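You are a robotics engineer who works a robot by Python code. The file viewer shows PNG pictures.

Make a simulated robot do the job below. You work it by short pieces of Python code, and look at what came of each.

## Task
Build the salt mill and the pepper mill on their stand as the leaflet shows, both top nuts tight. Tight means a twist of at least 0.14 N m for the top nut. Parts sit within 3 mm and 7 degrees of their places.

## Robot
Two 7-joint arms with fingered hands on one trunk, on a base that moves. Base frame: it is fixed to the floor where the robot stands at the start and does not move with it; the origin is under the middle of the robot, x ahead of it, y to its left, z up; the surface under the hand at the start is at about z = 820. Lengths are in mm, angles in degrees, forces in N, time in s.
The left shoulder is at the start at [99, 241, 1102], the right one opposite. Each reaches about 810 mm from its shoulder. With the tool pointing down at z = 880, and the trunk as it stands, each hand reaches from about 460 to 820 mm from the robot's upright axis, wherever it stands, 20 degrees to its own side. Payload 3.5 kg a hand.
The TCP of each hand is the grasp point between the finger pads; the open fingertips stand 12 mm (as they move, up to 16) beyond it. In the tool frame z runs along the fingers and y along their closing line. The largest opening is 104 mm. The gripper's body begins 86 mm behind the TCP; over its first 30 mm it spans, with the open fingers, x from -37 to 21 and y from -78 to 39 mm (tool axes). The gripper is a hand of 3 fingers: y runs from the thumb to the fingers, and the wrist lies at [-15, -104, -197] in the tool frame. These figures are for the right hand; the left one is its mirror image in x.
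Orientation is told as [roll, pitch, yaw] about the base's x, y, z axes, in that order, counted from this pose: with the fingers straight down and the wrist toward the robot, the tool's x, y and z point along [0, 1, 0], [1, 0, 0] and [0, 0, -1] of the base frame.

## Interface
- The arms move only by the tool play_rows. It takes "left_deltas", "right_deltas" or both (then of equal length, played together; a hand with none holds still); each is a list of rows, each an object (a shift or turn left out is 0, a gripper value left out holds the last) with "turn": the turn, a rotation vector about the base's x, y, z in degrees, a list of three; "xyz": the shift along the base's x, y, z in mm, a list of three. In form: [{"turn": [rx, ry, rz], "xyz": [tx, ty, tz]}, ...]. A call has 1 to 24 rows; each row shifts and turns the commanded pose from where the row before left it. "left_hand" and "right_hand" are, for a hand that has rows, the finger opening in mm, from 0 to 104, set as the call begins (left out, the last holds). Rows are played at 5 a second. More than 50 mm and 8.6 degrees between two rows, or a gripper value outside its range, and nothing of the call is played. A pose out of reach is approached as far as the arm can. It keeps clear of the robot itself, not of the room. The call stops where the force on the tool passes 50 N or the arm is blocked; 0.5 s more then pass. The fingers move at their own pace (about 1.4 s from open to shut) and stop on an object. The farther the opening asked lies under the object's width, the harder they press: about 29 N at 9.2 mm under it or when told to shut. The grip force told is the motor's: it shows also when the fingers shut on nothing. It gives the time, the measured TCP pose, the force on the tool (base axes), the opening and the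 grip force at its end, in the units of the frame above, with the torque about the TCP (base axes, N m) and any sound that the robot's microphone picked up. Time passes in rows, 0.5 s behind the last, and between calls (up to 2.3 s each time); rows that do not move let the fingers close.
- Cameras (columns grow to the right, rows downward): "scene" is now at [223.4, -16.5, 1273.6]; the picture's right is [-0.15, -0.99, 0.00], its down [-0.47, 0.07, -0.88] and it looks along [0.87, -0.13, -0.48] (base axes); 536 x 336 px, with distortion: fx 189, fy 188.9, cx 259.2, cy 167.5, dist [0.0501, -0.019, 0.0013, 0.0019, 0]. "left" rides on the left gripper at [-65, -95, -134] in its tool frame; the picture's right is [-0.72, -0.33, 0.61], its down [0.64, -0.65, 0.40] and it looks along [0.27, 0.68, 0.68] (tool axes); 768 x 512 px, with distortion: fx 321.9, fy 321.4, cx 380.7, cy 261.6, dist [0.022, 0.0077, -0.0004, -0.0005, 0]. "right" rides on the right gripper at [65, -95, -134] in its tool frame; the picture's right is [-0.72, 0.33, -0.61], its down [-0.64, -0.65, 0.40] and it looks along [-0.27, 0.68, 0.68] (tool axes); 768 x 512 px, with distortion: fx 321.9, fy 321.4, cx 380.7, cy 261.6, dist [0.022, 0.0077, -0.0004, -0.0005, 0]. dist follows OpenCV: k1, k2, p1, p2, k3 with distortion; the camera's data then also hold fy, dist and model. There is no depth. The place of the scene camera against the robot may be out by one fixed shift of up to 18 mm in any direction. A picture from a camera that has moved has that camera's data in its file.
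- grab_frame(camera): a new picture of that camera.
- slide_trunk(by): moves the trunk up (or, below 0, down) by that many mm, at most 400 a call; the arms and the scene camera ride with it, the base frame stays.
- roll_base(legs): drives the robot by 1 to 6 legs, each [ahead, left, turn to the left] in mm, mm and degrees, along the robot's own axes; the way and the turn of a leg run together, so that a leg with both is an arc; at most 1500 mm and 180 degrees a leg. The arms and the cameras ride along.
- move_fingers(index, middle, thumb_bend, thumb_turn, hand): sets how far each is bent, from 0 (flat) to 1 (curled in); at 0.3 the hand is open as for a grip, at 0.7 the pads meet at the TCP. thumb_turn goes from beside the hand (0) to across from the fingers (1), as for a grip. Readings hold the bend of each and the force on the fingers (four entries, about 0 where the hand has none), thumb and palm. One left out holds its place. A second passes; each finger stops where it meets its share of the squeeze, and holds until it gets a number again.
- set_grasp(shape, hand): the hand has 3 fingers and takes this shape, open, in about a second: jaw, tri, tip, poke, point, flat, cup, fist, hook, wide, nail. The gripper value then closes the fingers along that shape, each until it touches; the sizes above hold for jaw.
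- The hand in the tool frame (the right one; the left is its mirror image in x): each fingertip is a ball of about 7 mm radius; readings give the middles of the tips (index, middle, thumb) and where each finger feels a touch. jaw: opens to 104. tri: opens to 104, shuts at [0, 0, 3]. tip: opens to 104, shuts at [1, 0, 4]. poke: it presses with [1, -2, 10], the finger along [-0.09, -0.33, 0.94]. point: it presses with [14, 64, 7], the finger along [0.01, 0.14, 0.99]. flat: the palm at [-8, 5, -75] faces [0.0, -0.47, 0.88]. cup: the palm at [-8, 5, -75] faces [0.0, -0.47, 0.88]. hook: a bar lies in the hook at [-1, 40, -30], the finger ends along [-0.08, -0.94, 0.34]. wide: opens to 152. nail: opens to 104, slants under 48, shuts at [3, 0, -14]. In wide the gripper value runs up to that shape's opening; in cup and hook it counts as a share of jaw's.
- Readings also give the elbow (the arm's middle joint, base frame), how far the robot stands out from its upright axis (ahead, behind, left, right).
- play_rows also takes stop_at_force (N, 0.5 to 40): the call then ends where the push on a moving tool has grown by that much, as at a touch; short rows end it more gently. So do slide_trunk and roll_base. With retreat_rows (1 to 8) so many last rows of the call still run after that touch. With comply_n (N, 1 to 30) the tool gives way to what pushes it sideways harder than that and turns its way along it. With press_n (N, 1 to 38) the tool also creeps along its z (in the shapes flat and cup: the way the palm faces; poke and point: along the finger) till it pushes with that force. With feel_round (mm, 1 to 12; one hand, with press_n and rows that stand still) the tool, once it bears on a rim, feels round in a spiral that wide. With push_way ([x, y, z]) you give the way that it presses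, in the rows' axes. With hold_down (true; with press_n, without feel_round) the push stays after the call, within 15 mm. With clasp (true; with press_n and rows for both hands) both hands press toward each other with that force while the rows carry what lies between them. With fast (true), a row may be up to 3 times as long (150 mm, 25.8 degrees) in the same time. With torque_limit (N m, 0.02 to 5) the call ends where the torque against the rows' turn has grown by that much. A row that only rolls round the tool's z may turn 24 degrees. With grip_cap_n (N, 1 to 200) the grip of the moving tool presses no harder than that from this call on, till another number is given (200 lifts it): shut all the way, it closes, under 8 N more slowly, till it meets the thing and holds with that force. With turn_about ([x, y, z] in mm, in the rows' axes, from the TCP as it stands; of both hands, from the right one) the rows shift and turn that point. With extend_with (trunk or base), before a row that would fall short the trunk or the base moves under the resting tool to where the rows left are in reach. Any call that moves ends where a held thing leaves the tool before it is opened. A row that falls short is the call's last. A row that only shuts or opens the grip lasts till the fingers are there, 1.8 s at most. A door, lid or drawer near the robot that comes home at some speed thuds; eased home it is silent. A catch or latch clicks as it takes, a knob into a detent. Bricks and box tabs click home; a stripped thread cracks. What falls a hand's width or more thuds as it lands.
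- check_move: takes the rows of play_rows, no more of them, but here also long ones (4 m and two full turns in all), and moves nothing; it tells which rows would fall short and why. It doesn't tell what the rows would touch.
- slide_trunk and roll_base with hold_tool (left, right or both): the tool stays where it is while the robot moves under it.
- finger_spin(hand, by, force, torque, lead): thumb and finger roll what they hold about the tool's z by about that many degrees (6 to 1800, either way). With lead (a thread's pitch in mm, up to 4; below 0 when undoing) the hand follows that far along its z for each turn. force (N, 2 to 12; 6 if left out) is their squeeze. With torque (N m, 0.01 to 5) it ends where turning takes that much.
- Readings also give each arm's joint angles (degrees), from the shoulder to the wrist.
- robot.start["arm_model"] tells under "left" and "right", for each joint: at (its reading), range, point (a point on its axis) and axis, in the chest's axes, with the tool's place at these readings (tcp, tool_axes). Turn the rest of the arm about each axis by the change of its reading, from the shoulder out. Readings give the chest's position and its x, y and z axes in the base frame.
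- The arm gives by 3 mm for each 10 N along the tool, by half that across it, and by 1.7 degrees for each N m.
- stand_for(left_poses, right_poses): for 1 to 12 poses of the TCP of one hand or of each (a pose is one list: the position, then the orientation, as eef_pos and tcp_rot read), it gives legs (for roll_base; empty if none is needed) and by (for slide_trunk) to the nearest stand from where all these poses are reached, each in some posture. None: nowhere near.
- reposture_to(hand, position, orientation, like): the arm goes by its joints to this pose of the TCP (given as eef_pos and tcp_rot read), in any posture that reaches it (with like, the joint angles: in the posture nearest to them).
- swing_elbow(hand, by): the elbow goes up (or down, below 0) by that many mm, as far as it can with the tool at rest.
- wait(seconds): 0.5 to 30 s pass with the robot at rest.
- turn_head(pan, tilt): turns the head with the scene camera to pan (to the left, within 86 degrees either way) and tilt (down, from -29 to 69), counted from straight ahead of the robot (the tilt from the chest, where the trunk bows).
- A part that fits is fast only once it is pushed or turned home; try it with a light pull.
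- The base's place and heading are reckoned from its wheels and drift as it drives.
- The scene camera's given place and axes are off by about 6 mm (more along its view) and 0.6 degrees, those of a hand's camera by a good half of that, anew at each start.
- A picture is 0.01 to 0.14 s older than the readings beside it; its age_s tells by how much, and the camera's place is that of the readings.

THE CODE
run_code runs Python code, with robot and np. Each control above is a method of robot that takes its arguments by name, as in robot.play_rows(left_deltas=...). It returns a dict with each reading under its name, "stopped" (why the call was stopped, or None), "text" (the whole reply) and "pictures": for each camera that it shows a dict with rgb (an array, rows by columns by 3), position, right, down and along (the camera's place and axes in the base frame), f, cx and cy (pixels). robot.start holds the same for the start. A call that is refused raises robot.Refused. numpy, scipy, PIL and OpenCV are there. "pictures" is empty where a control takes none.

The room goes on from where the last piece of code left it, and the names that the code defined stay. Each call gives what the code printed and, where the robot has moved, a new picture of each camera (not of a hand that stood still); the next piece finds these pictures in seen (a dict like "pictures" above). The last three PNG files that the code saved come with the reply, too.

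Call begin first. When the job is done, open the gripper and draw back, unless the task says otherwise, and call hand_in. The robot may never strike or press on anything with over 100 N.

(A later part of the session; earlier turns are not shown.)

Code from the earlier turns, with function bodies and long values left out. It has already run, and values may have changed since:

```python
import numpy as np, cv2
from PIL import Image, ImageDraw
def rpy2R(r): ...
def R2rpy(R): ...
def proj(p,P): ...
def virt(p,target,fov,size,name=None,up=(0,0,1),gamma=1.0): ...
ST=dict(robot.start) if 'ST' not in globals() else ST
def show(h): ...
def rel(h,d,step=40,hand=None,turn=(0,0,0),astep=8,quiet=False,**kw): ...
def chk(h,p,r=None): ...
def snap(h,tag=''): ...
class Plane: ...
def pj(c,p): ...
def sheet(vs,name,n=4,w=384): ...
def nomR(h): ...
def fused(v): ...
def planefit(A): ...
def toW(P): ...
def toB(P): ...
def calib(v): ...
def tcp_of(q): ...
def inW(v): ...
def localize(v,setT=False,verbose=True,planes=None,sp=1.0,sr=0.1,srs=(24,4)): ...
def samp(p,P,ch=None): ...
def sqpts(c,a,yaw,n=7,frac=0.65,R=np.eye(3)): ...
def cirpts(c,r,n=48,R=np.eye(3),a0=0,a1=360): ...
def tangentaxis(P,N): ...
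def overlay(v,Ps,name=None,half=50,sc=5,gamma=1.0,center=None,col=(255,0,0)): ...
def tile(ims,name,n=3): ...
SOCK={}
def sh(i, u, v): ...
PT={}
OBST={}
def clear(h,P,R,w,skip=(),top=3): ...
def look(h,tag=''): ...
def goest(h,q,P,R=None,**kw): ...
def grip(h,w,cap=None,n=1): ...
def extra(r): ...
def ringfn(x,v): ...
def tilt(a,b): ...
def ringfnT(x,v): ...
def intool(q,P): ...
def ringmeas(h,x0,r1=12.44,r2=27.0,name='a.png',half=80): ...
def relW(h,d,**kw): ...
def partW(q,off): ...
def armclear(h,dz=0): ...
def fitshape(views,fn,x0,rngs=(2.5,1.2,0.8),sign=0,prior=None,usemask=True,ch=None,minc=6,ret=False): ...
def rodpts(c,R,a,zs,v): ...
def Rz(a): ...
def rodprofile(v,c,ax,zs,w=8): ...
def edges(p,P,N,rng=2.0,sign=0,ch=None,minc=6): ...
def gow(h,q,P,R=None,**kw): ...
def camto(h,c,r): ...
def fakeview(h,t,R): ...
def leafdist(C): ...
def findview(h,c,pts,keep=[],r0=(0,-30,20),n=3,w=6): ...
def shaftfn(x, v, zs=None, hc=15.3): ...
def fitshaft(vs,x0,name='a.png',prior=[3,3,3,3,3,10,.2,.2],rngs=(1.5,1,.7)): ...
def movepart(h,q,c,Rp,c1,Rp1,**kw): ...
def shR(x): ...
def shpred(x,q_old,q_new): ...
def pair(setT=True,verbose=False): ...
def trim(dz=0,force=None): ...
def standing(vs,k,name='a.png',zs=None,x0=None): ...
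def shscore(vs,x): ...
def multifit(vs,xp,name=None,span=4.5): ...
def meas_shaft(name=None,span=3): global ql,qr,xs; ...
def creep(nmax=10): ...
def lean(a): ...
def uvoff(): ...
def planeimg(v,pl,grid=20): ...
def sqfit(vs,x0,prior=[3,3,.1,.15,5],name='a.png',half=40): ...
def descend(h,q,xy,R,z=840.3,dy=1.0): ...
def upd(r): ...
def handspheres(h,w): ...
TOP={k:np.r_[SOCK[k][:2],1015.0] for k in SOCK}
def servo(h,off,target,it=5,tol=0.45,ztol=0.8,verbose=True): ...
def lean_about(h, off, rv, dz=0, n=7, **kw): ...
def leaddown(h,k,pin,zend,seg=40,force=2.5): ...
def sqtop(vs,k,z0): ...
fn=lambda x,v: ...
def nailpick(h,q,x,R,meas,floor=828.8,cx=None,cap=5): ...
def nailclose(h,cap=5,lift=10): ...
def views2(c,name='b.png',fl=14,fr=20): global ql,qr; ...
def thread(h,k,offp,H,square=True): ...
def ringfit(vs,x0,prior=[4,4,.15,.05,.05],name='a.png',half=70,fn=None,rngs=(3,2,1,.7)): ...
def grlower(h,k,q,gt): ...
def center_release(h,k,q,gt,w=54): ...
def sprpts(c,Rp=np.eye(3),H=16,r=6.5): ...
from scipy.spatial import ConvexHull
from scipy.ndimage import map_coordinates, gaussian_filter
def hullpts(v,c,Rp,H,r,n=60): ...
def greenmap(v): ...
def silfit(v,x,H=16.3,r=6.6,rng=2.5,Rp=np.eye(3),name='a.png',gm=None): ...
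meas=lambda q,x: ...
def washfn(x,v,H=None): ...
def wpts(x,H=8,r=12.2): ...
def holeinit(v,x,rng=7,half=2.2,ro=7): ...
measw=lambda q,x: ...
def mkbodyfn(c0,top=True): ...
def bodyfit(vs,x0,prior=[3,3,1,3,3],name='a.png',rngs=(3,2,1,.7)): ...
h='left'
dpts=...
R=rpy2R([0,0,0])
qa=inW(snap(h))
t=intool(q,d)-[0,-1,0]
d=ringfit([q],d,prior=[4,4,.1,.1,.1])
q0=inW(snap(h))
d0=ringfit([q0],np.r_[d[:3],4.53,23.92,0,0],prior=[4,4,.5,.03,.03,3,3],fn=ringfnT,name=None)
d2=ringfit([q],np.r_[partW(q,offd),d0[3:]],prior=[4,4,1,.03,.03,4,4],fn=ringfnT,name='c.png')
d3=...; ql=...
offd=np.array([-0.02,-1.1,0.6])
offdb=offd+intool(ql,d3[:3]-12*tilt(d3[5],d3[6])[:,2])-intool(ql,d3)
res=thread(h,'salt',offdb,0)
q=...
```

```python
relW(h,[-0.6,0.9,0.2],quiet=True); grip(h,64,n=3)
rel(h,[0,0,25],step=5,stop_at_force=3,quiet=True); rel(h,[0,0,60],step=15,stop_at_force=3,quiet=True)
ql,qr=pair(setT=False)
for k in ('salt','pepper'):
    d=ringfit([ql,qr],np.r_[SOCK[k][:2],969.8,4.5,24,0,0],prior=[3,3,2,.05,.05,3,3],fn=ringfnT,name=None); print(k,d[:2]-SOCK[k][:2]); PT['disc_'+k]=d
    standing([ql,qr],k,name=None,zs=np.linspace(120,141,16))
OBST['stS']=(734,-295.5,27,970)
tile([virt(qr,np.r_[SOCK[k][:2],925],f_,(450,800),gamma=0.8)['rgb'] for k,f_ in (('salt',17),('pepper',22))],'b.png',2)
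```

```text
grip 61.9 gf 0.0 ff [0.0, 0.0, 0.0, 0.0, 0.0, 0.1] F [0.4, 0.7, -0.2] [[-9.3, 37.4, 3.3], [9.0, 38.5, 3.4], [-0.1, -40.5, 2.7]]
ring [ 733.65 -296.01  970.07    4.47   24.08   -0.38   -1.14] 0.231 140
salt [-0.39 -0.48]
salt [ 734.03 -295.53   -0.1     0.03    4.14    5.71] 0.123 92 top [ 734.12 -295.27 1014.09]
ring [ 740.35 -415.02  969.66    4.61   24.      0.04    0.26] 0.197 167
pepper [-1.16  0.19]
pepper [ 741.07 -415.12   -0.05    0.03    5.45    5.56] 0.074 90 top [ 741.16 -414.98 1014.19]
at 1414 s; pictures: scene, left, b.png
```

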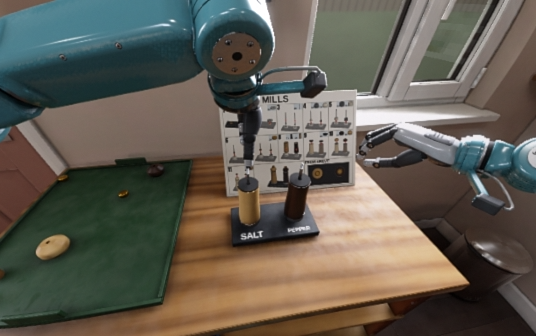

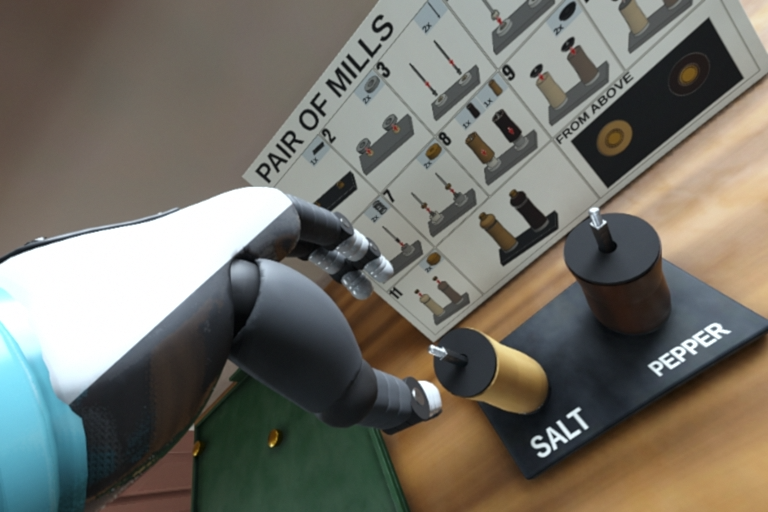

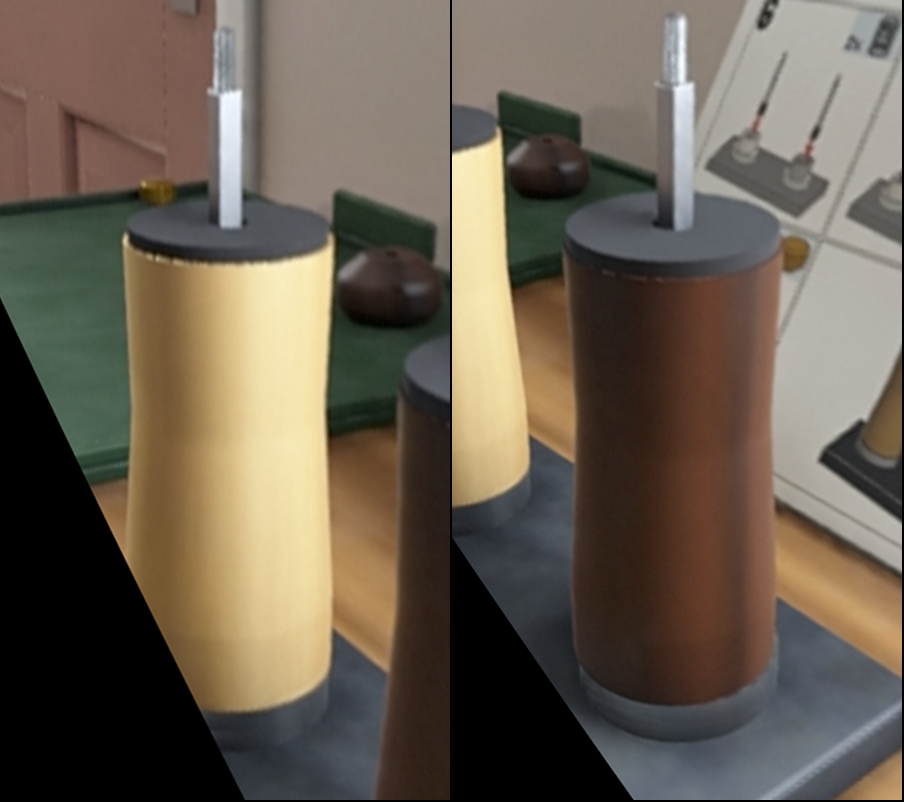

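```python
rel(h,[0,0,12],quiet=True); q=localize(snap(h),setT=True)
R=rpy2R([0,-25,-22]); gow(h,q,[745,-100,1040],rpy2R([0,-10,-10]),step=25,astep=4,hand=70); q=inW(snap(h))
P=np.array([725,215,890.]); print(clear(h,P,R,70),str(chk(h,toB(P),[0,-25,-22]))[:80])
gow(h,q,P+[0,0,70],R,step=25,astep=4); q=inW(snap(h)); gow(h,q,P,R,step=10,stop_at_force=3); qa=inW(snap(h)); print(qa['position'])
hd=sqfit([qa],holeinit(qa,PT['headL'],rng=4),prior=[4,4,.1,.15,5],name=None)
virt(qa,hd[:3]-[0,0,16],26,(900,700),name='b.png',gamma=0.9);
```

```text
loc left n 218 med 0.06 d [-0.93 -0.07 -0.21  0.07 -0.01  0.03]
[(30.4, 'holdA', 14), (39.1, 'headL', 12), (71.1, 'holdB', 15)] every row is in reach
left fingertips at the last pose, as now bent (base frame)
[568.43 207.15 974.19]
sq [696.83 158.53 861.78   6.39  69.05] 0.045 28
at 1425 s; pictures: scene, left, b.png
```

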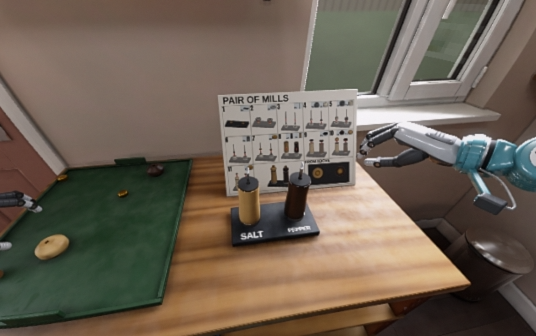

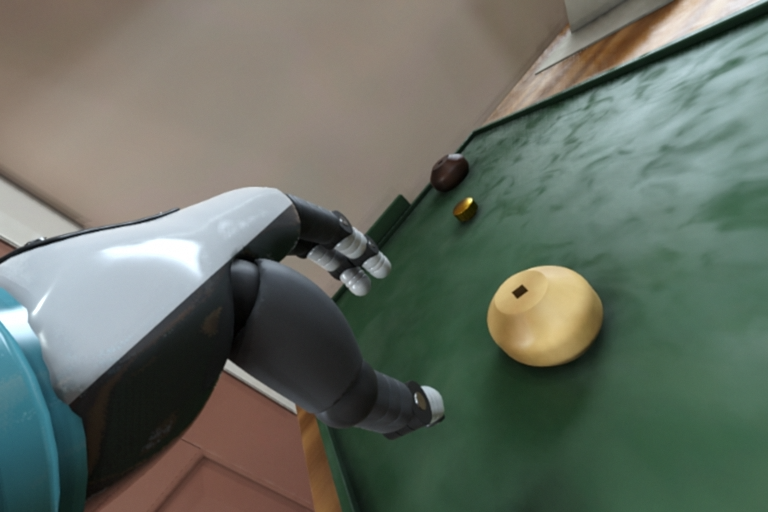

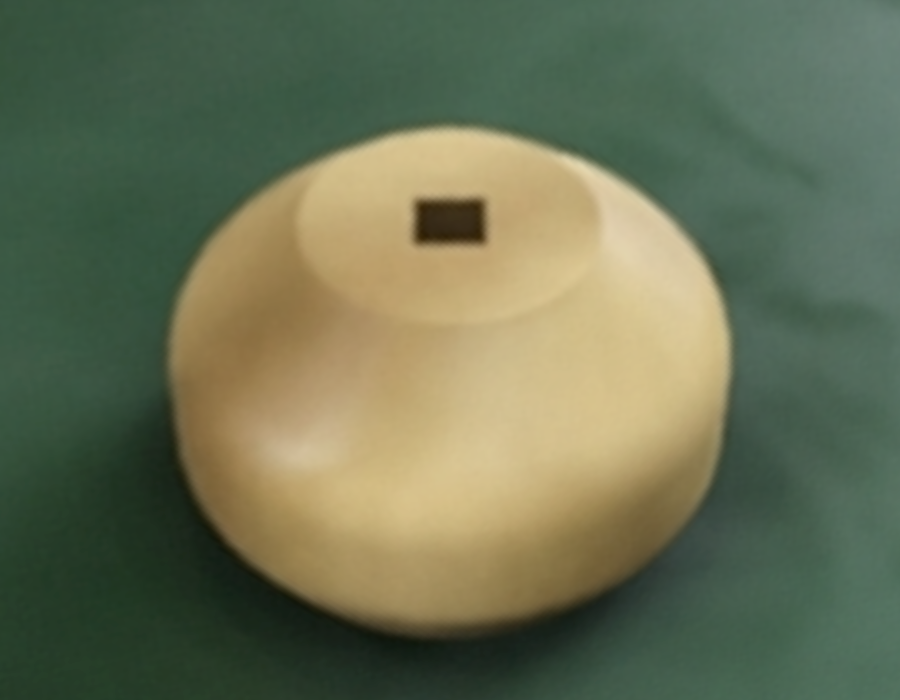

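```python
from scipy.optimize import least_squares
def headhull(v,c,Rp,prof,n=90):
    a=np.linspace(0,2*np.pi,72,endpoint=False)
    P=np.vstack([np.c_[r*np.cos(a),r*np.sin(a),0*a+z-33] for r,z in prof])@Rp.T+c; uv=np.array(proj(v,P))
    return uv,ConvexHull(uv)
def outline(v,c0,G,rmax=80,n=120):
    u0=np.array(proj(v,np.array([c0])))[0]; out=[]
    for a in np.linspace(0,2*np.pi,n,endpoint=False):
        s=np.arange(25,rmax,0.1); p=u0+s[:,None]*[np.cos(a),np.sin(a)]; g=map_coordinates(G,p[:,::-1].T,order=1); i=np.argmax(g<0)
        out.append(p[i])
    return np.array(out)
im=qa['rgb'].astype(float); G=(im[...,0]-0.9*im[...,1])
O=outline(qa,hd[:3]-[0,0,16],G)
def res(p):
    uv,H_=headhull(qa,np.r_[p[:2],861.8],np.eye(3),[(p[2],33),(p[3],p[4]),(p[5],p[6]),(p[7],0)])
    return np.r_[(O@H_.equations[:,:2].T+H_.equations[:,2]).max(1),(p[:2]-hd[:2])*5]
s=least_squares(res,[hd[0],hd[1],14,26,20,27,8,23],loss='soft_l1',f_scale=0.5); print(s.x,np.abs(s.fun).mean())
p=s.x; prof=[(p[2],33),(p[3],p[4]),(p[5],p[6]),(p[7],0)]
tile([overlay(qa,[cirpts(np.r_[p[:2],828.8+z],r,60)[0] for r,z in prof],half=70,sc=6)],'a.png',1)
```

```text
[696.88 158.57  14.04  26.    20.    39.37   2.09  91.46] 17.596699815957827
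at 1425 s; pictures: a.png
```

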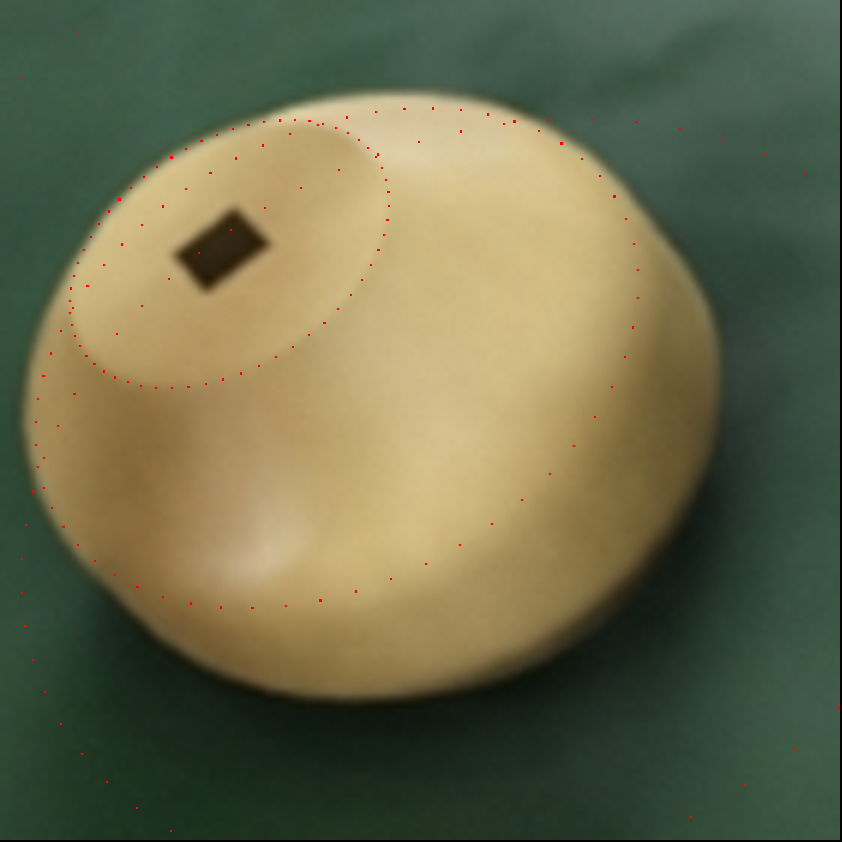

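```python
def drawc(v,c,prof,cols,half=70,sc=6,Rp=np.eye(3)):
    from PIL import ImageDraw
    u0=np.array(proj(v,np.array([c-[0,0,16],c])))[0]; x0,y0=int(u0[0])-half,int(u0[1])-half
    im=Image.fromarray(v['rgb']).crop((x0,y0,x0+2*half,y0+2*half)).resize((2*half*sc,2*half*sc),Image.BICUBIC); dr=ImageDraw.Draw(im)
    for (r,z),col in zip(prof,cols):
        for u in np.array(proj(v,cirpts(c+(z-33)*Rp[:,2],r,90,Rp)[0])):
            a,b_=(u[0]-x0+.5)*sc,(u[1]-y0+.5)*sc; dr.ellipse((a-1,b_-1,a+1,b_+1),fill=col)
    return np.array(im)
tile([drawc(qa,hd[:3],pf,['red','blue','magenta','cyan']) for pf in ([(14,33),(27,20),(27,6),(24,0)],[(14,33),(27,18),(27,4),(25,0)])],'a.png',2)
```

```text
at 1425 s; pictures: a.png
```

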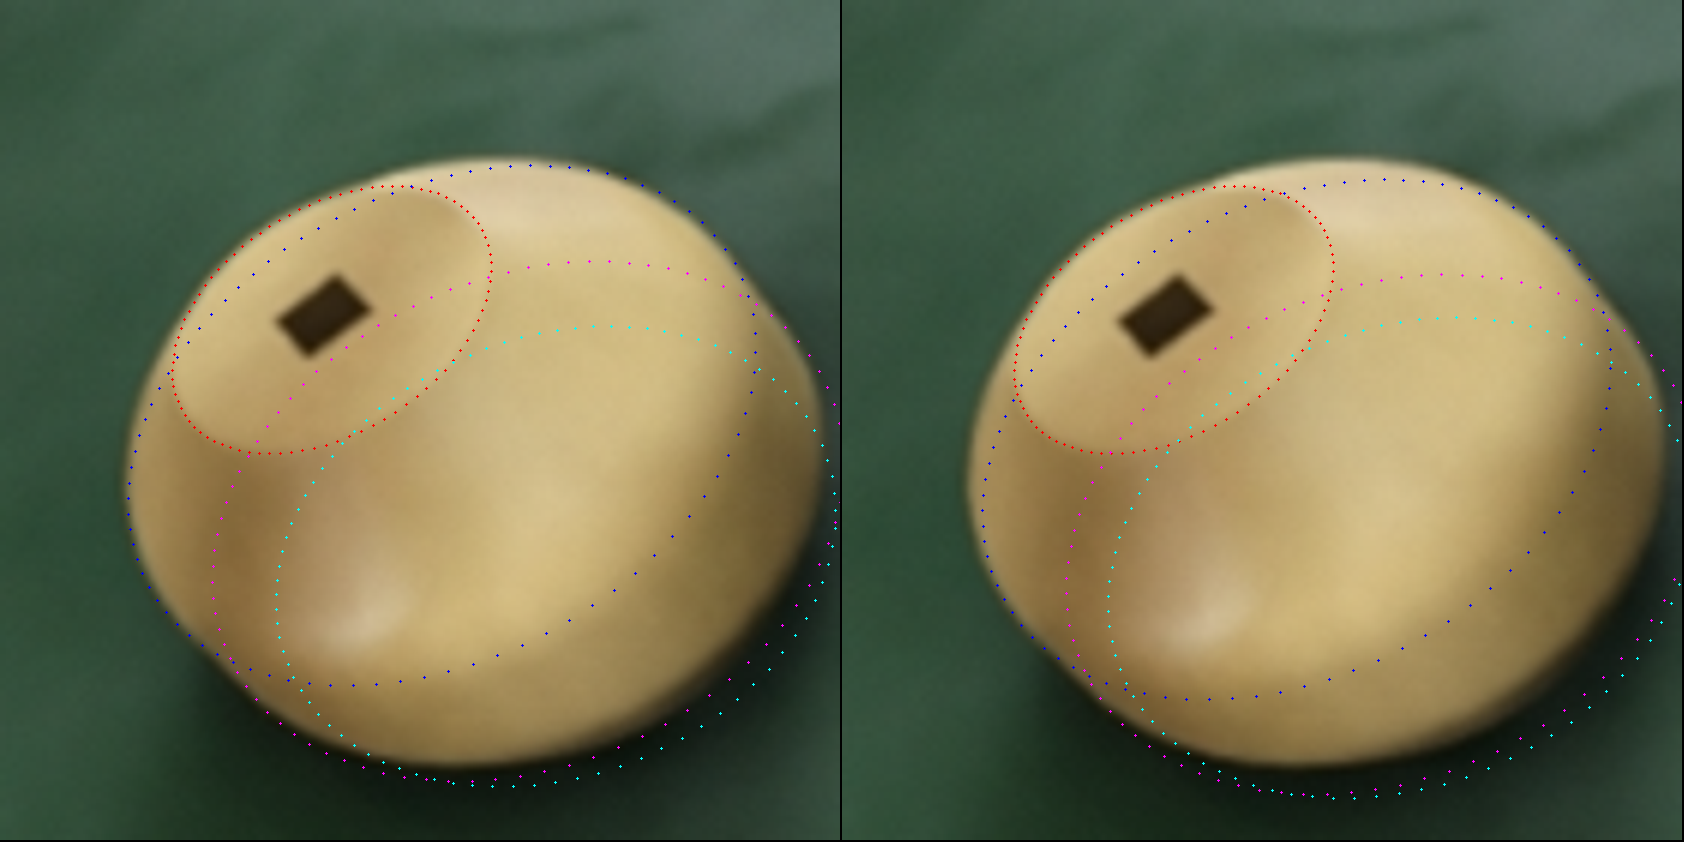

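```python
HPROF=[(14,33),(27,21),(27,8.5),(21,0)]
R=rpy2R([0,0,-21]); rel(h,[0,0,25],quiet=True); q=inW(snap(h)); gow(h,q,np.r_[hd[:2],905],R,step=8,astep=3,stop_at_force=3,hand=72)
meash=lambda q,x,nm=None:sqfit([q],holeinit(q,x,rng=4),prior=[4,4,.1,.1,4],name=nm)
q=inW(snap(h)); hd=meash(q,hd); print(clear(h,np.r_[hd[:2],846.8],R,72,skip=('headL',)),armclear(h))
gow(h,q,np.r_[hd[:2],872],R,step=6,stop_at_force=2.5); q=inW(snap(h)); hd=meash(q,hd); print(intool(q,hd))
gow(h,q,np.r_[hd[:2],846.8]+0.7*R[:,1],R,step=4,stop_at_force=2.5)
for i in range(3):
    q=inW(snap(h)); hd=meash(q,hd,'a.png'); t=intool(q,hd)-[0,-0.7,-15]; print(t)
    if abs(t[0])<0.8 and abs(t[1])<1.2 and abs(t[2])<1.3: break
    if i<2: relW(h,0.8*R@t,quiet=True)
show(h); print(ST[h+'_finger forces'])
```

```text
sq [698.23 157.23 861.78   6.37  69.3 ] 0.05 28
[(49.4, 'holdA', 14), (69.2, 'holdB', 14), (99.5, 'nutA', 9)] ([(198, 'headL'), (202, 'holdB')], array([ 330.48,  262.49, 1114.63]))
sq [697.45 157.9  861.78   6.39  69.2 ] 0.059 28
[ 0.16 -0.29 12.06]
sq [699.11 157.66 861.79   6.41  68.78] 0.055 28
[-0.07  0.96  0.59]
left t 1433.8 pos [696.5, 158.4, 847.0] rot [-0.1, 0.4, -20.4] F [0.9, -0.5, -0.7] T [-0.01, -0.01, -0.01] w 70.7 gf 0.0 J [84.2, 89.1, -85.2, 105.8, 89.7, -41.0, -5.7]
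[0.0, 0.1, 0.1, 0.0, 0.0, 0.0]
at 1434 s; pictures: scene, left, a.png
```

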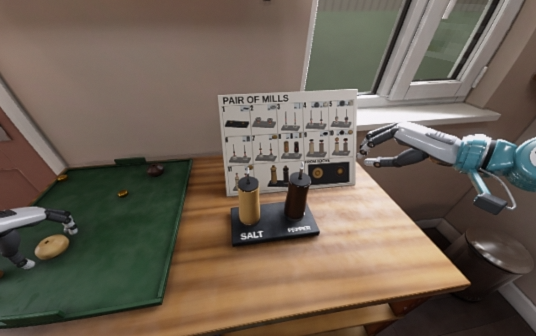

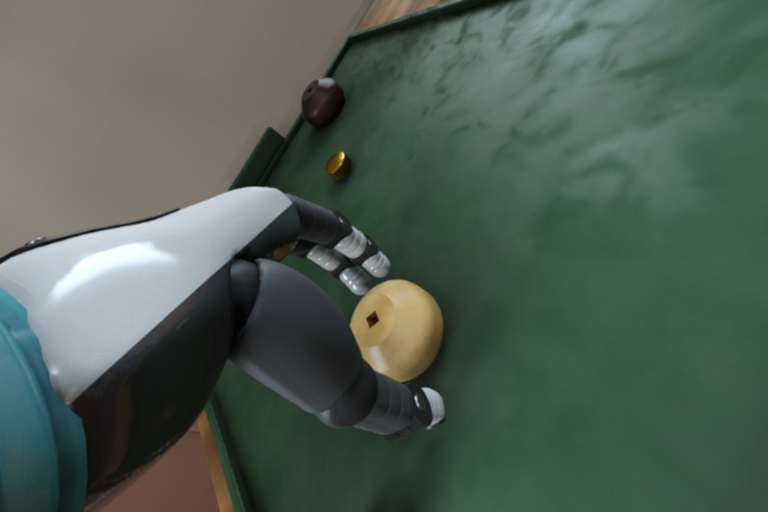

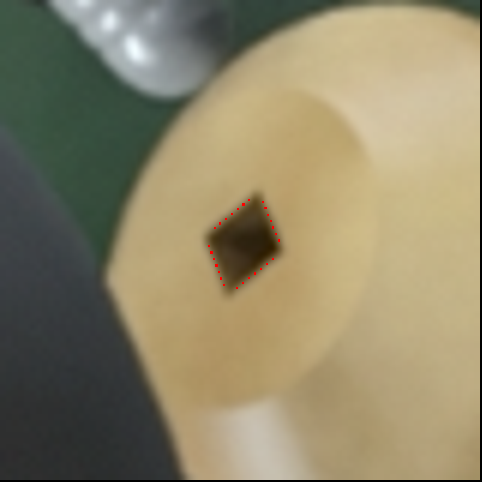

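```python
def headsel(v,x,prof):
    uv,H_=headhull(v,np.array(x[:3]),tilt(x[3],x[4]),prof); idx=H_.vertices
    keep=[i for i in idx if ((i//72)*72+(i+1)%72 in idx) and ((i//72)*72+(i-1)%72 in idx)]
    return np.array(keep)//72,np.array(keep)%72*5.0
def headpts(x,prof,sel,hole):
    Rp=tilt(x[3],x[4]); c=np.array(x[:3]); pr=np.array(prof); k,a=sel; a=np.radians(a)
    N=np.c_[np.cos(a),np.sin(a),0*a]; P=(N*pr[k,0][:,None]+np.c_[0*a,0*a,pr[k,1]-33])@Rp.T+c; N=N@Rp.T
    if hole: s=sqpts(c,6.4,x[5],R=Rp); P=np.vstack([P,s[0]]); N=np.vstack([N,s[1]])
    return P,N
def headfit(vs,x0,prior=[3,3,1,3,3,4],name='a.png',prof=None,rngs=(2.5,1.5,1,.7)):
    prof=prof or HPROF; sels={id(v):headsel(v,x0,prof) for v in vs}
    fn=lambda x,v:headpts(x,prof,sels[id(v)],v['position'][2]>x0[2]+70)
    x,r_,n_=fitshape(vs,fn,x0,prior=prior,rngs=rngs,usemask=False,minc=2)
    if name: tile([overlay(v,[fn(x,v)[0]],half=70,sc=5,gamma=0.7) for v in vs],name)
    bot=x[:3]-33*tilt(x[3],x[4])[:,2]; print('head',x,'bot',bot,r_,n_); return x,bot
# calibrate
vs=[qa,q]; xs={id(qa):np.array([696.83,158.53,861.8,0,0,69]),id(q):np.r_[hd[:3],0,0,hd[4]]}
for it in range(2):
    sels={id(v):headsel(v,xs[id(v)],HPROF) for v in vs}
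    mk=lambda p:[(p[0],33),(p[1],p[2]),(p[3],p[4]),(p[5],0)]
    p,r_,n_=fitshape(vs,lambda p,v:headpts(xs[id(v)],mk(p),sels[id(v)],False),[HPROF[0][0],*HPROF[1],*HPROF[2],HPROF[3][0]],prior=[1,1,2,1,2,2],rngs=(3,2,1,.7),usemask=False,minc=2); HPROF=mk(p); print(p,r_,n_)
qd=q; xh,bot=headfit([q],xs[id(q)],name='c.png')
grip(h,0,cap=8,n=4); print(ST.get(h+'_touch'))
q0=inW(snap(h)); xh,bot=headfit([q0],holeinit(q0,xh,rng=2.1),name=None); offh=intool(q0,xh)
rel(h,[0,0,20],step=4,quiet=True); print(ST[h+'_grip_width'],ST[h+'_finger forces'],ST.get(h+'_touch'))
q=inW(snap(h)); xh,bot=headfit([q],np.r_[partW(q,offh),xh[3:]]); print(offh,intool(q,xh),intool(q,bot))
```

```text
[14.07 25.89 22.18 26.67  8.28 19.99] 0.146 124
[14.07 25.75 22.41 26.74  8.47 19.99] 0.162 124
head [698.88 157.6  862.04   0.17  -0.18  68.79] bot [698.98 157.7  829.04] 0.094 85
grip 46.9 gf 8.4 ff [4.5, 3.5, 0.1, 0.1, 7.6, 0.0] F [-0.7, 0.6, 1.0] [[-8.9, 29.8, 4.3], [8.2, 30.3, 4.0], [0.2, -34.6, 3.6]]
[[-7.5, 24.4, 4.7], [7.8, 24.0, 3.9], [1.1, -28.2, 3.3]]
head [697.04 158.95 861.98   0.2   -0.    67.57] bot [697.04 159.06 828.98] 0.115 77
46.8 [4.4, 3.4, 0.0, 0.0, 7.7, 0.0] [[-7.1, 23.9, 4.6], [7.6, 24.7, 4.3], [0.6, -28.3, 3.1]]
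head [696.43 159.37 882.06   0.97   0.12  67.56] bot [696.37 159.93 849.06] 0.096 75
[  0.32  -2.1  -14.55] [ -0.06  -2.51 -15.05] [ 0.49 -2.53 17.94]
at 1438 s; pictures: scene, left, c.png, a.png
```

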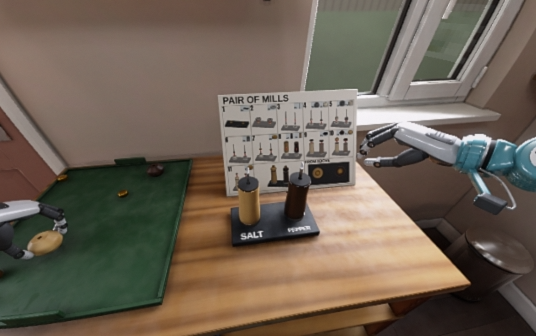

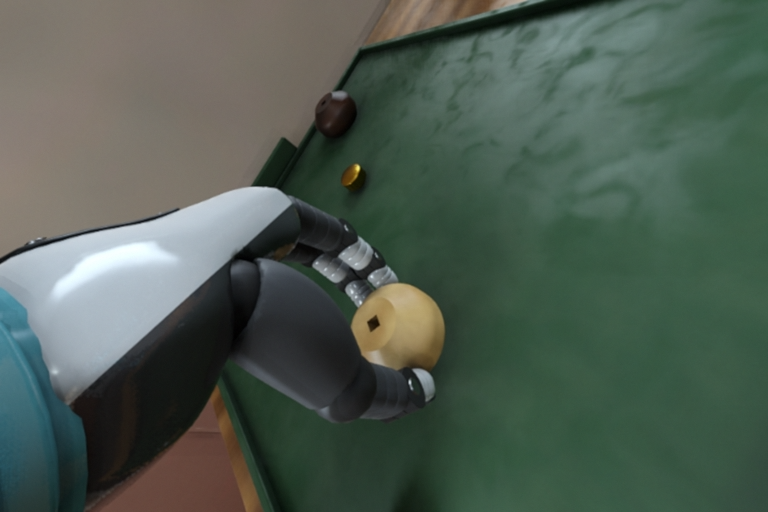

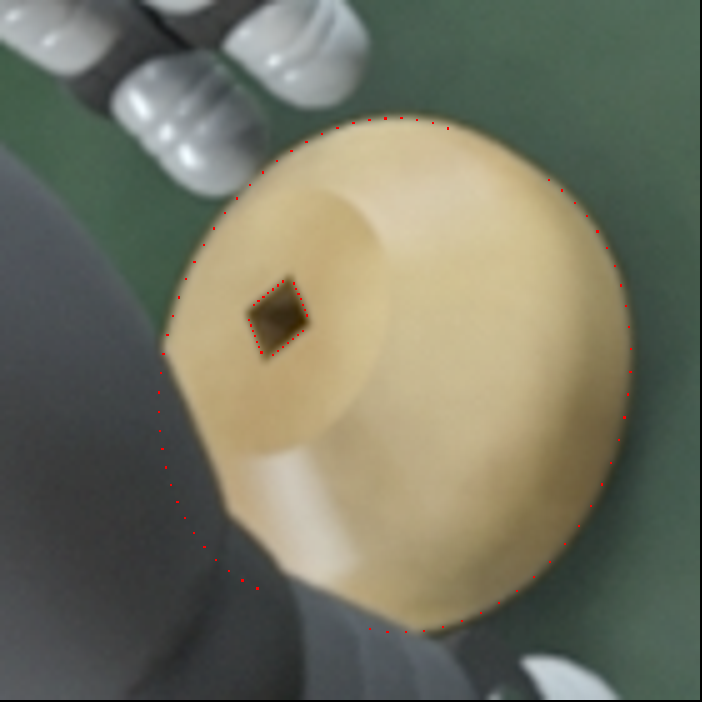

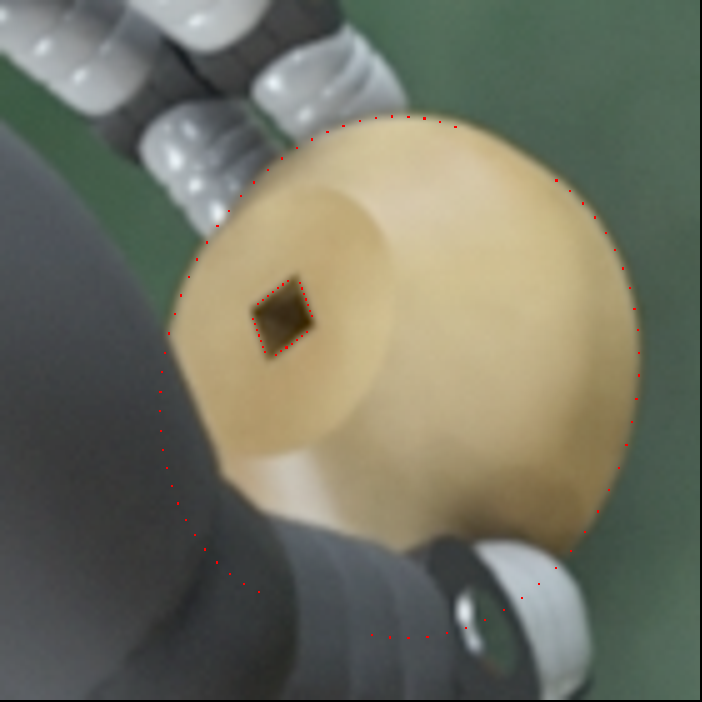

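```python
OBST.pop('headL',None); offh=intool(q,xh); offhb=intool(q,bot)
yaw_h=R2rpy(tcp_of(q)[1])[2]+(94.2-xh[5]); print(yaw_h)
rel(h,[0,-10,60],step=12,quiet=True); rel(h,[35,-290,140],step=22,quiet=True)
R=rpy2R([0,0,yaw_h]); q=localize(snap(h),setT=True); gow(h,q,TOP['salt']+[0,0,30]-R@offhb,R,step=18,astep=3); show(h)
q=servo(h,offhb,TOP['salt']+[0,0,5],tol=0.8,ztol=1.5,it=3)
ql,qr=pair(setT=False)
xh,bot=headfit([ql,qr],np.r_[partW(ql,offh),0.5,0,4]); print(intool(ql,xh),intool(ql,bot),ST[h+'_touch'])
_,tp=standing([ql,qr],'salt',name=None,zs=np.linspace(120,141,16))
views2(TOP['salt']+[0,0,8],fl=30,fr=14)
```

```text
5.839736861591639
loc left n 204 med 0.07 d [ 0.75 -0.75  0.14 -0.03 -0.1  -0.09]
left t 1445.9 pos [738.1, -294.7, 1063.2] rot [0.1, -0.1, 6.2] F [-0.5, -0.2, -0.2] T [-0.01, 0.02, 0.0] w 46.3 gf 8.2 J [118.7, 9.1, -82.0, 94.5, 70.0, -99.5, 87.5]
err [ -1.01   1.15 -25.78] rot [ 0.04 -0.21  5.7 ] True
err [ 0.81 -0.19  1.13] rot [ 0.05 -0.21  5.7 ] True
err [ 0.22 -0.13  1.15] rot [ 0.05 -0.2   5.68] True
head [ 734.18 -295.29 1051.82    0.32    0.06    3.74] bot [ 734.15 -295.11 1018.82] 0.106 103
[  0.23  -2.28 -15.01] [ 0.38 -2.42 17.99] [[-6.9, 24.0, 3.9], [7.5, 23.7, 3.8], [0.9, -27.7, 2.6]]
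salt [ 734.21 -295.75   -0.35   -0.      4.69    5.65] 0.094 89 top [ 734.21 -294.79 1014.09]
at 1450 s; pictures: scene, left, a.png, b.png
```

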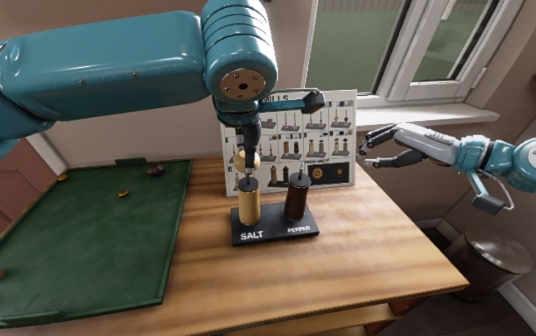

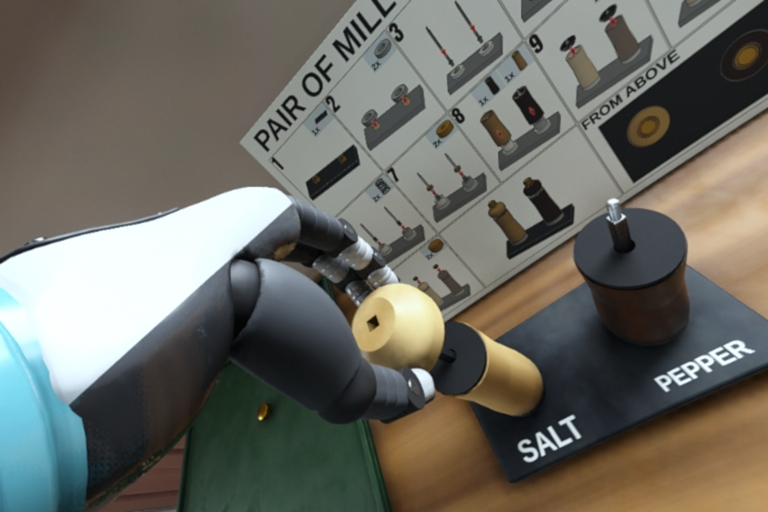

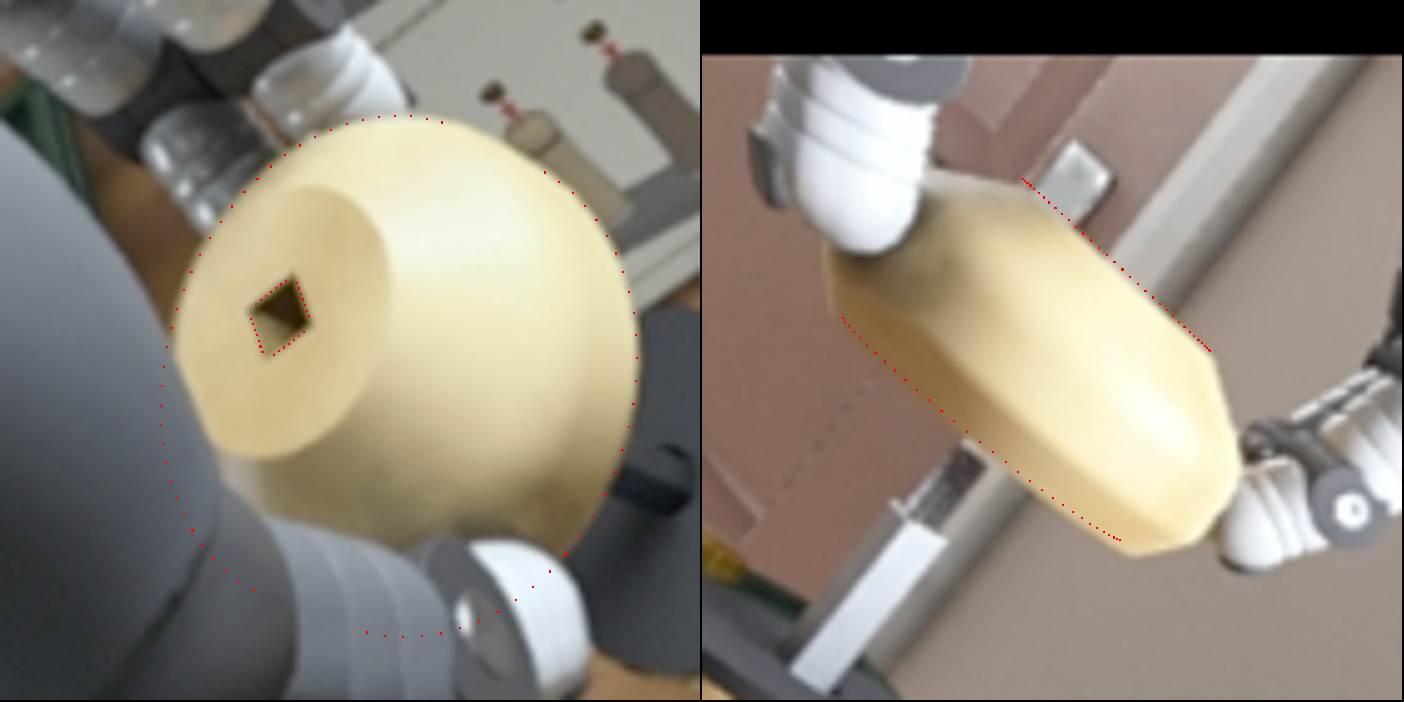

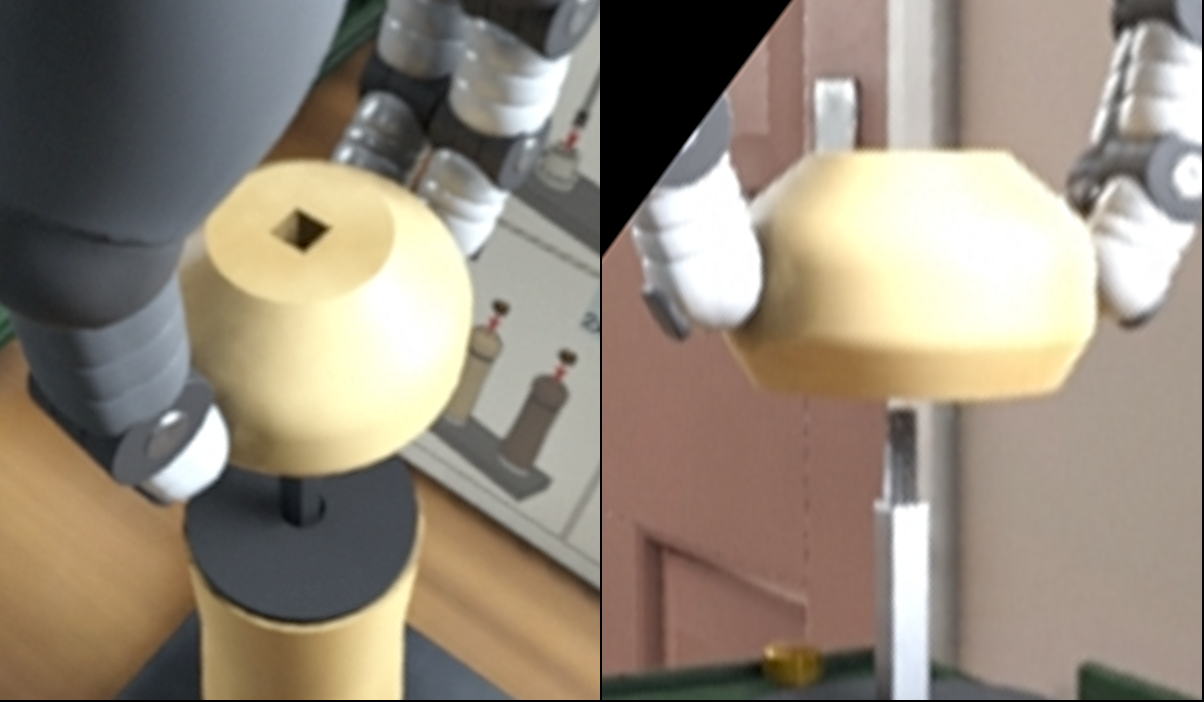

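```python
HH=34.0
def headgeo(v,x0,prof):
    # silhouette selection at the guess x0
    a=np.radians(np.arange(0,360,5.)); Rp=tilt(x0[3],x0[4]); c=np.array(x0[:3])
    P=np.vstack([np.c_[r*np.cos(a),r*np.sin(a),0*a+z-HH] for r,z in prof])@Rp.T+c; idx=ConvexHull(np.array(proj(v,P))).vertices
    S=set(idx); arc=[i for i in idx if ((i//72)*72+(i+1)%72 in S) and ((i//72)*72+(i-1)%72 in S)]
    seg=[(i,j) for i,j in zip(idx,np.roll(idx,-1)) if abs(i//72-j//72)==1]
    return arc,seg
def headpts2(x,prof,geo,hole):
    Rp=tilt(x[3],x[4]); c=np.array(x[:3]); P=[];N=[];T=[]
    def pt(i):
        r,z=prof[i//72]; a=np.radians(i%72*5.); n=np.array([np.cos(a),np.sin(a),0]); return n*r+[0,0,z-HH],n
    for i in geo[0]:
        p,n=pt(i); P.append(p); N.append(n); T.append(np.cross([0,0,1],n))
    for i,j in geo[1]:
        (p,n),(p2,n2)=pt(i),pt(j)
        for s in (.25,.4,.6,.75): P.append(p+s*(p2-p)); N.append(n); T.append((p2-p)/np.linalg.norm(p2-p))
    P=np.array(P)@Rp.T+c; N=np.array(N)@Rp.T; T=np.array(T)@Rp.T
    if hole: s=sqpts(c,6.4,x[5],R=Rp); P=np.vstack([P,s[0]]); N=np.vstack([N,s[1]]); T=np.vstack([T,np.cross(Rp[:,2],s[1])])
    return P,N,T
def headfit(vs,x0,prior=[3,3,1,3,3,4],name='a.png',rngs=(2.5,1.5,1,.7)):
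    geos={id(v):headgeo(v,x0,HPROF) for v in vs}
    fn=lambda x,v:headpts2(x,HPROF,geos[id(v)],v['position'][2]>x0[2]+70)
    x,r_,n_=fitshape(vs,fn,x0,prior=prior,rngs=rngs,usemask=False,minc=2)
    if name: tile([overlay(v,[fn(x,v)[0]],half=70,sc=5,gamma=0.7) for v in vs],name)
    bot=x[:3]-HH*tilt(x[3],x[4])[:,2]; print('head',x,'bot',bot,r_,n_); return x,bot
HPROF=[(14,34),(25,24),(27,18),(26.4,8),(21,0)]
xa=sqfit([qa],[696.2,158.8,862.8,6.4,69],prior=[3,3,.02,.2,4],name=None); xd=sqfit([qd],[698.2,157.4,862.8,6.4,69],prior=[3,3,.02,.2,4],name=None)
x0=np.r_[xh[:2]+[0.3,-0.4],xh[2]+0.5,0,0,3.7]
for it in range(2):
    poses={id(qa):np.r_[xa[:3],0,0,xa[4]],id(qd):np.r_[xd[:3],0,0,xd[4]]}; vs=[qa,qd,ql,qr]
    geos={id(v):headgeo(v,poses.get(id(v),x0),HPROF) for v in vs}
    mk=lambda p:[(p[6],34),(p[7],p[8]),(p[9],p[10]),(p[11],p[12]),(p[13],0)]
    p0=np.r_[x0,HPROF[0][0],HPROF[1],HPROF[2],HPROF[3],HPROF[4][0]]
    p,r_,n_=fitshape(vs,lambda p,v:headpts2(poses.get(id(v),p[:6]),mk(p),geos[id(v)],v is ql),p0,prior=[3,3,2,3,3,4,1,1,2,1,2,1,2,1],rngs=(2.5,1.5,1,.7),usemask=False,minc=2); HPROF=mk(p); x0=p[:6]; print(p,r_,n_)
xh,bot=headfit([ql,qr],x0); print(intool(ql,xh),intool(ql,bot))
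```

```text
sq [695.67 158.97 862.8    6.32  69.16] 0.042 28
sq [698.19 157.42 862.8    6.38  68.75] 0.048 28
[ 733.87 -295.54 1052.23   -0.39   -0.09    3.05   14.     25.15   24.09   26.64   20.27   26.49    9.55   20.33] 0.143 302
[ 734.   -295.42 1052.05   -0.86   -0.17    2.88   13.98   24.79   24.48   26.47   20.81   26.45    9.48   20.33] 0.146 295
head [ 734.09 -295.36 1051.92   -0.85   -0.21    2.89] bot [ 734.21 -295.86 1017.93] 0.158 139
[  0.16  -2.38 -15.13] [-0.38 -2.43 18.87]
at 1450 s; pictures: a.png
```

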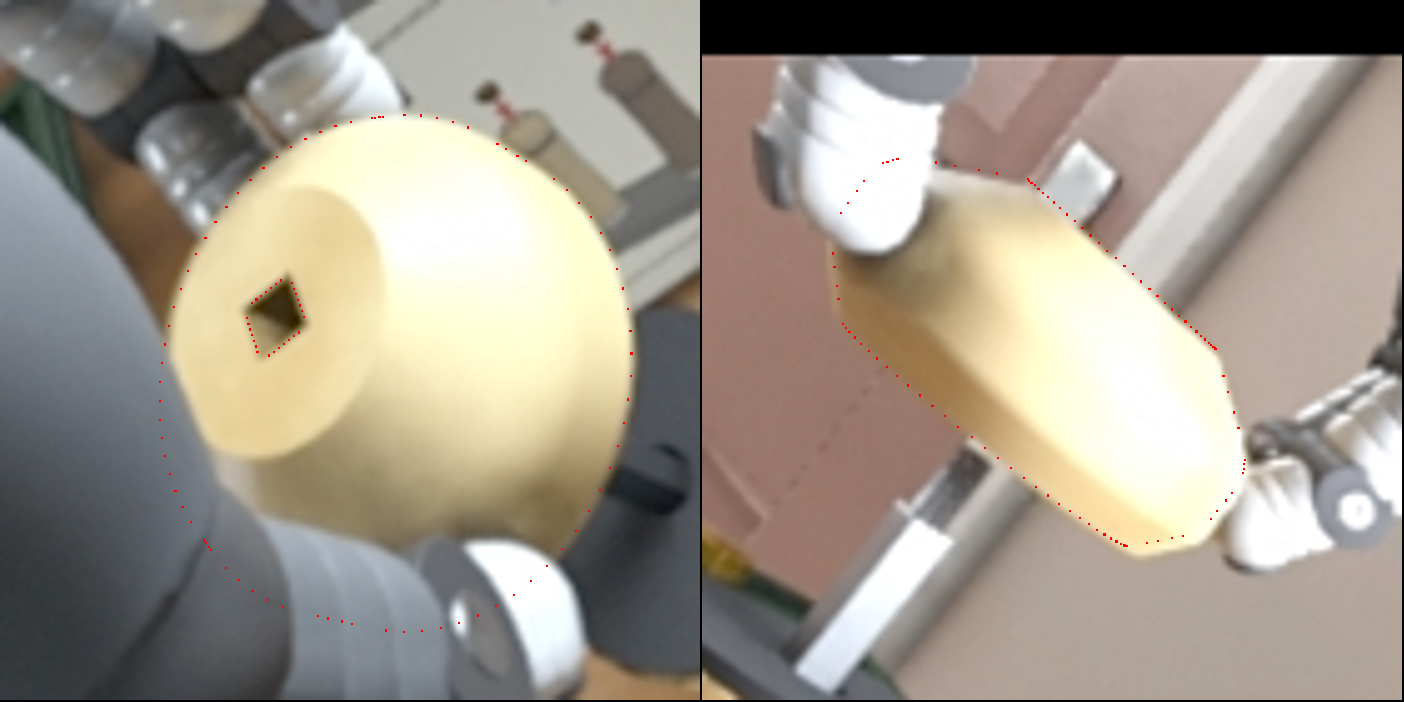

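```python
offhb=np.array([-0.15,-2.15,18.9]); offh=np.array([0.1,-2.1,-15.1]); TOP['salt'][:2]=[734.2,-295.1]
rel(h,[0,0,0],turn=(0,0,1),quiet=True)
res=thread(h,'salt',offhb,0); print(res)
views2(TOP['salt']+[0,0,-10],fl=30,fr=14); print(ST[h+'_force'],ST[h+'_touch'],ST[h+'_finger forces'],partW(ql,offhb)-TOP['salt'])
```

```text
err [-0.3   0.51 -1.25] rot [ 0.05 -0.23  6.71] True
err [-0.34  0.51 -0.1 ] rot [ 0.05 -0.21  6.69] True
err [-0.45 -0.54 -0.99] rot [ 0.04 -0.22  6.7 ] True
err [ 0.45 -0.67  0.19] rot [ 0.05 -0.2   6.7 ] True
err [ 0.42 -0.66 -0.7 ] rot [ 0.05 -0.21  6.7 ] True
err [ 0.06  1.29 -8.15] rot [ 0.05 -0.2   6.71] True
err [ 0.11 -0.42 -0.53] rot [ 0.04 -0.2   6.69] True
err [-0.88 -0.29  0.61] rot [ 0.05 -0.2   6.68] True
err [-0.91 -0.31  0.59] rot [ 0.04 -0.21  6.69] True
err [ 0.18  0.63 -0.29] rot [ 0.05 -0.21  6.69] True
ok
[0.0, 0.5, 0.6] [[-7.1, 24.2, 4.0], [7.7, 24.0, 3.6], [0.8, -28.0, 2.9]] [4.4, 3.7, 0.1, 0.0, 7.8, 0.1] [ -1.25   0.14 -18.46]
at 1464 s; pictures: scene, left, b.png
```

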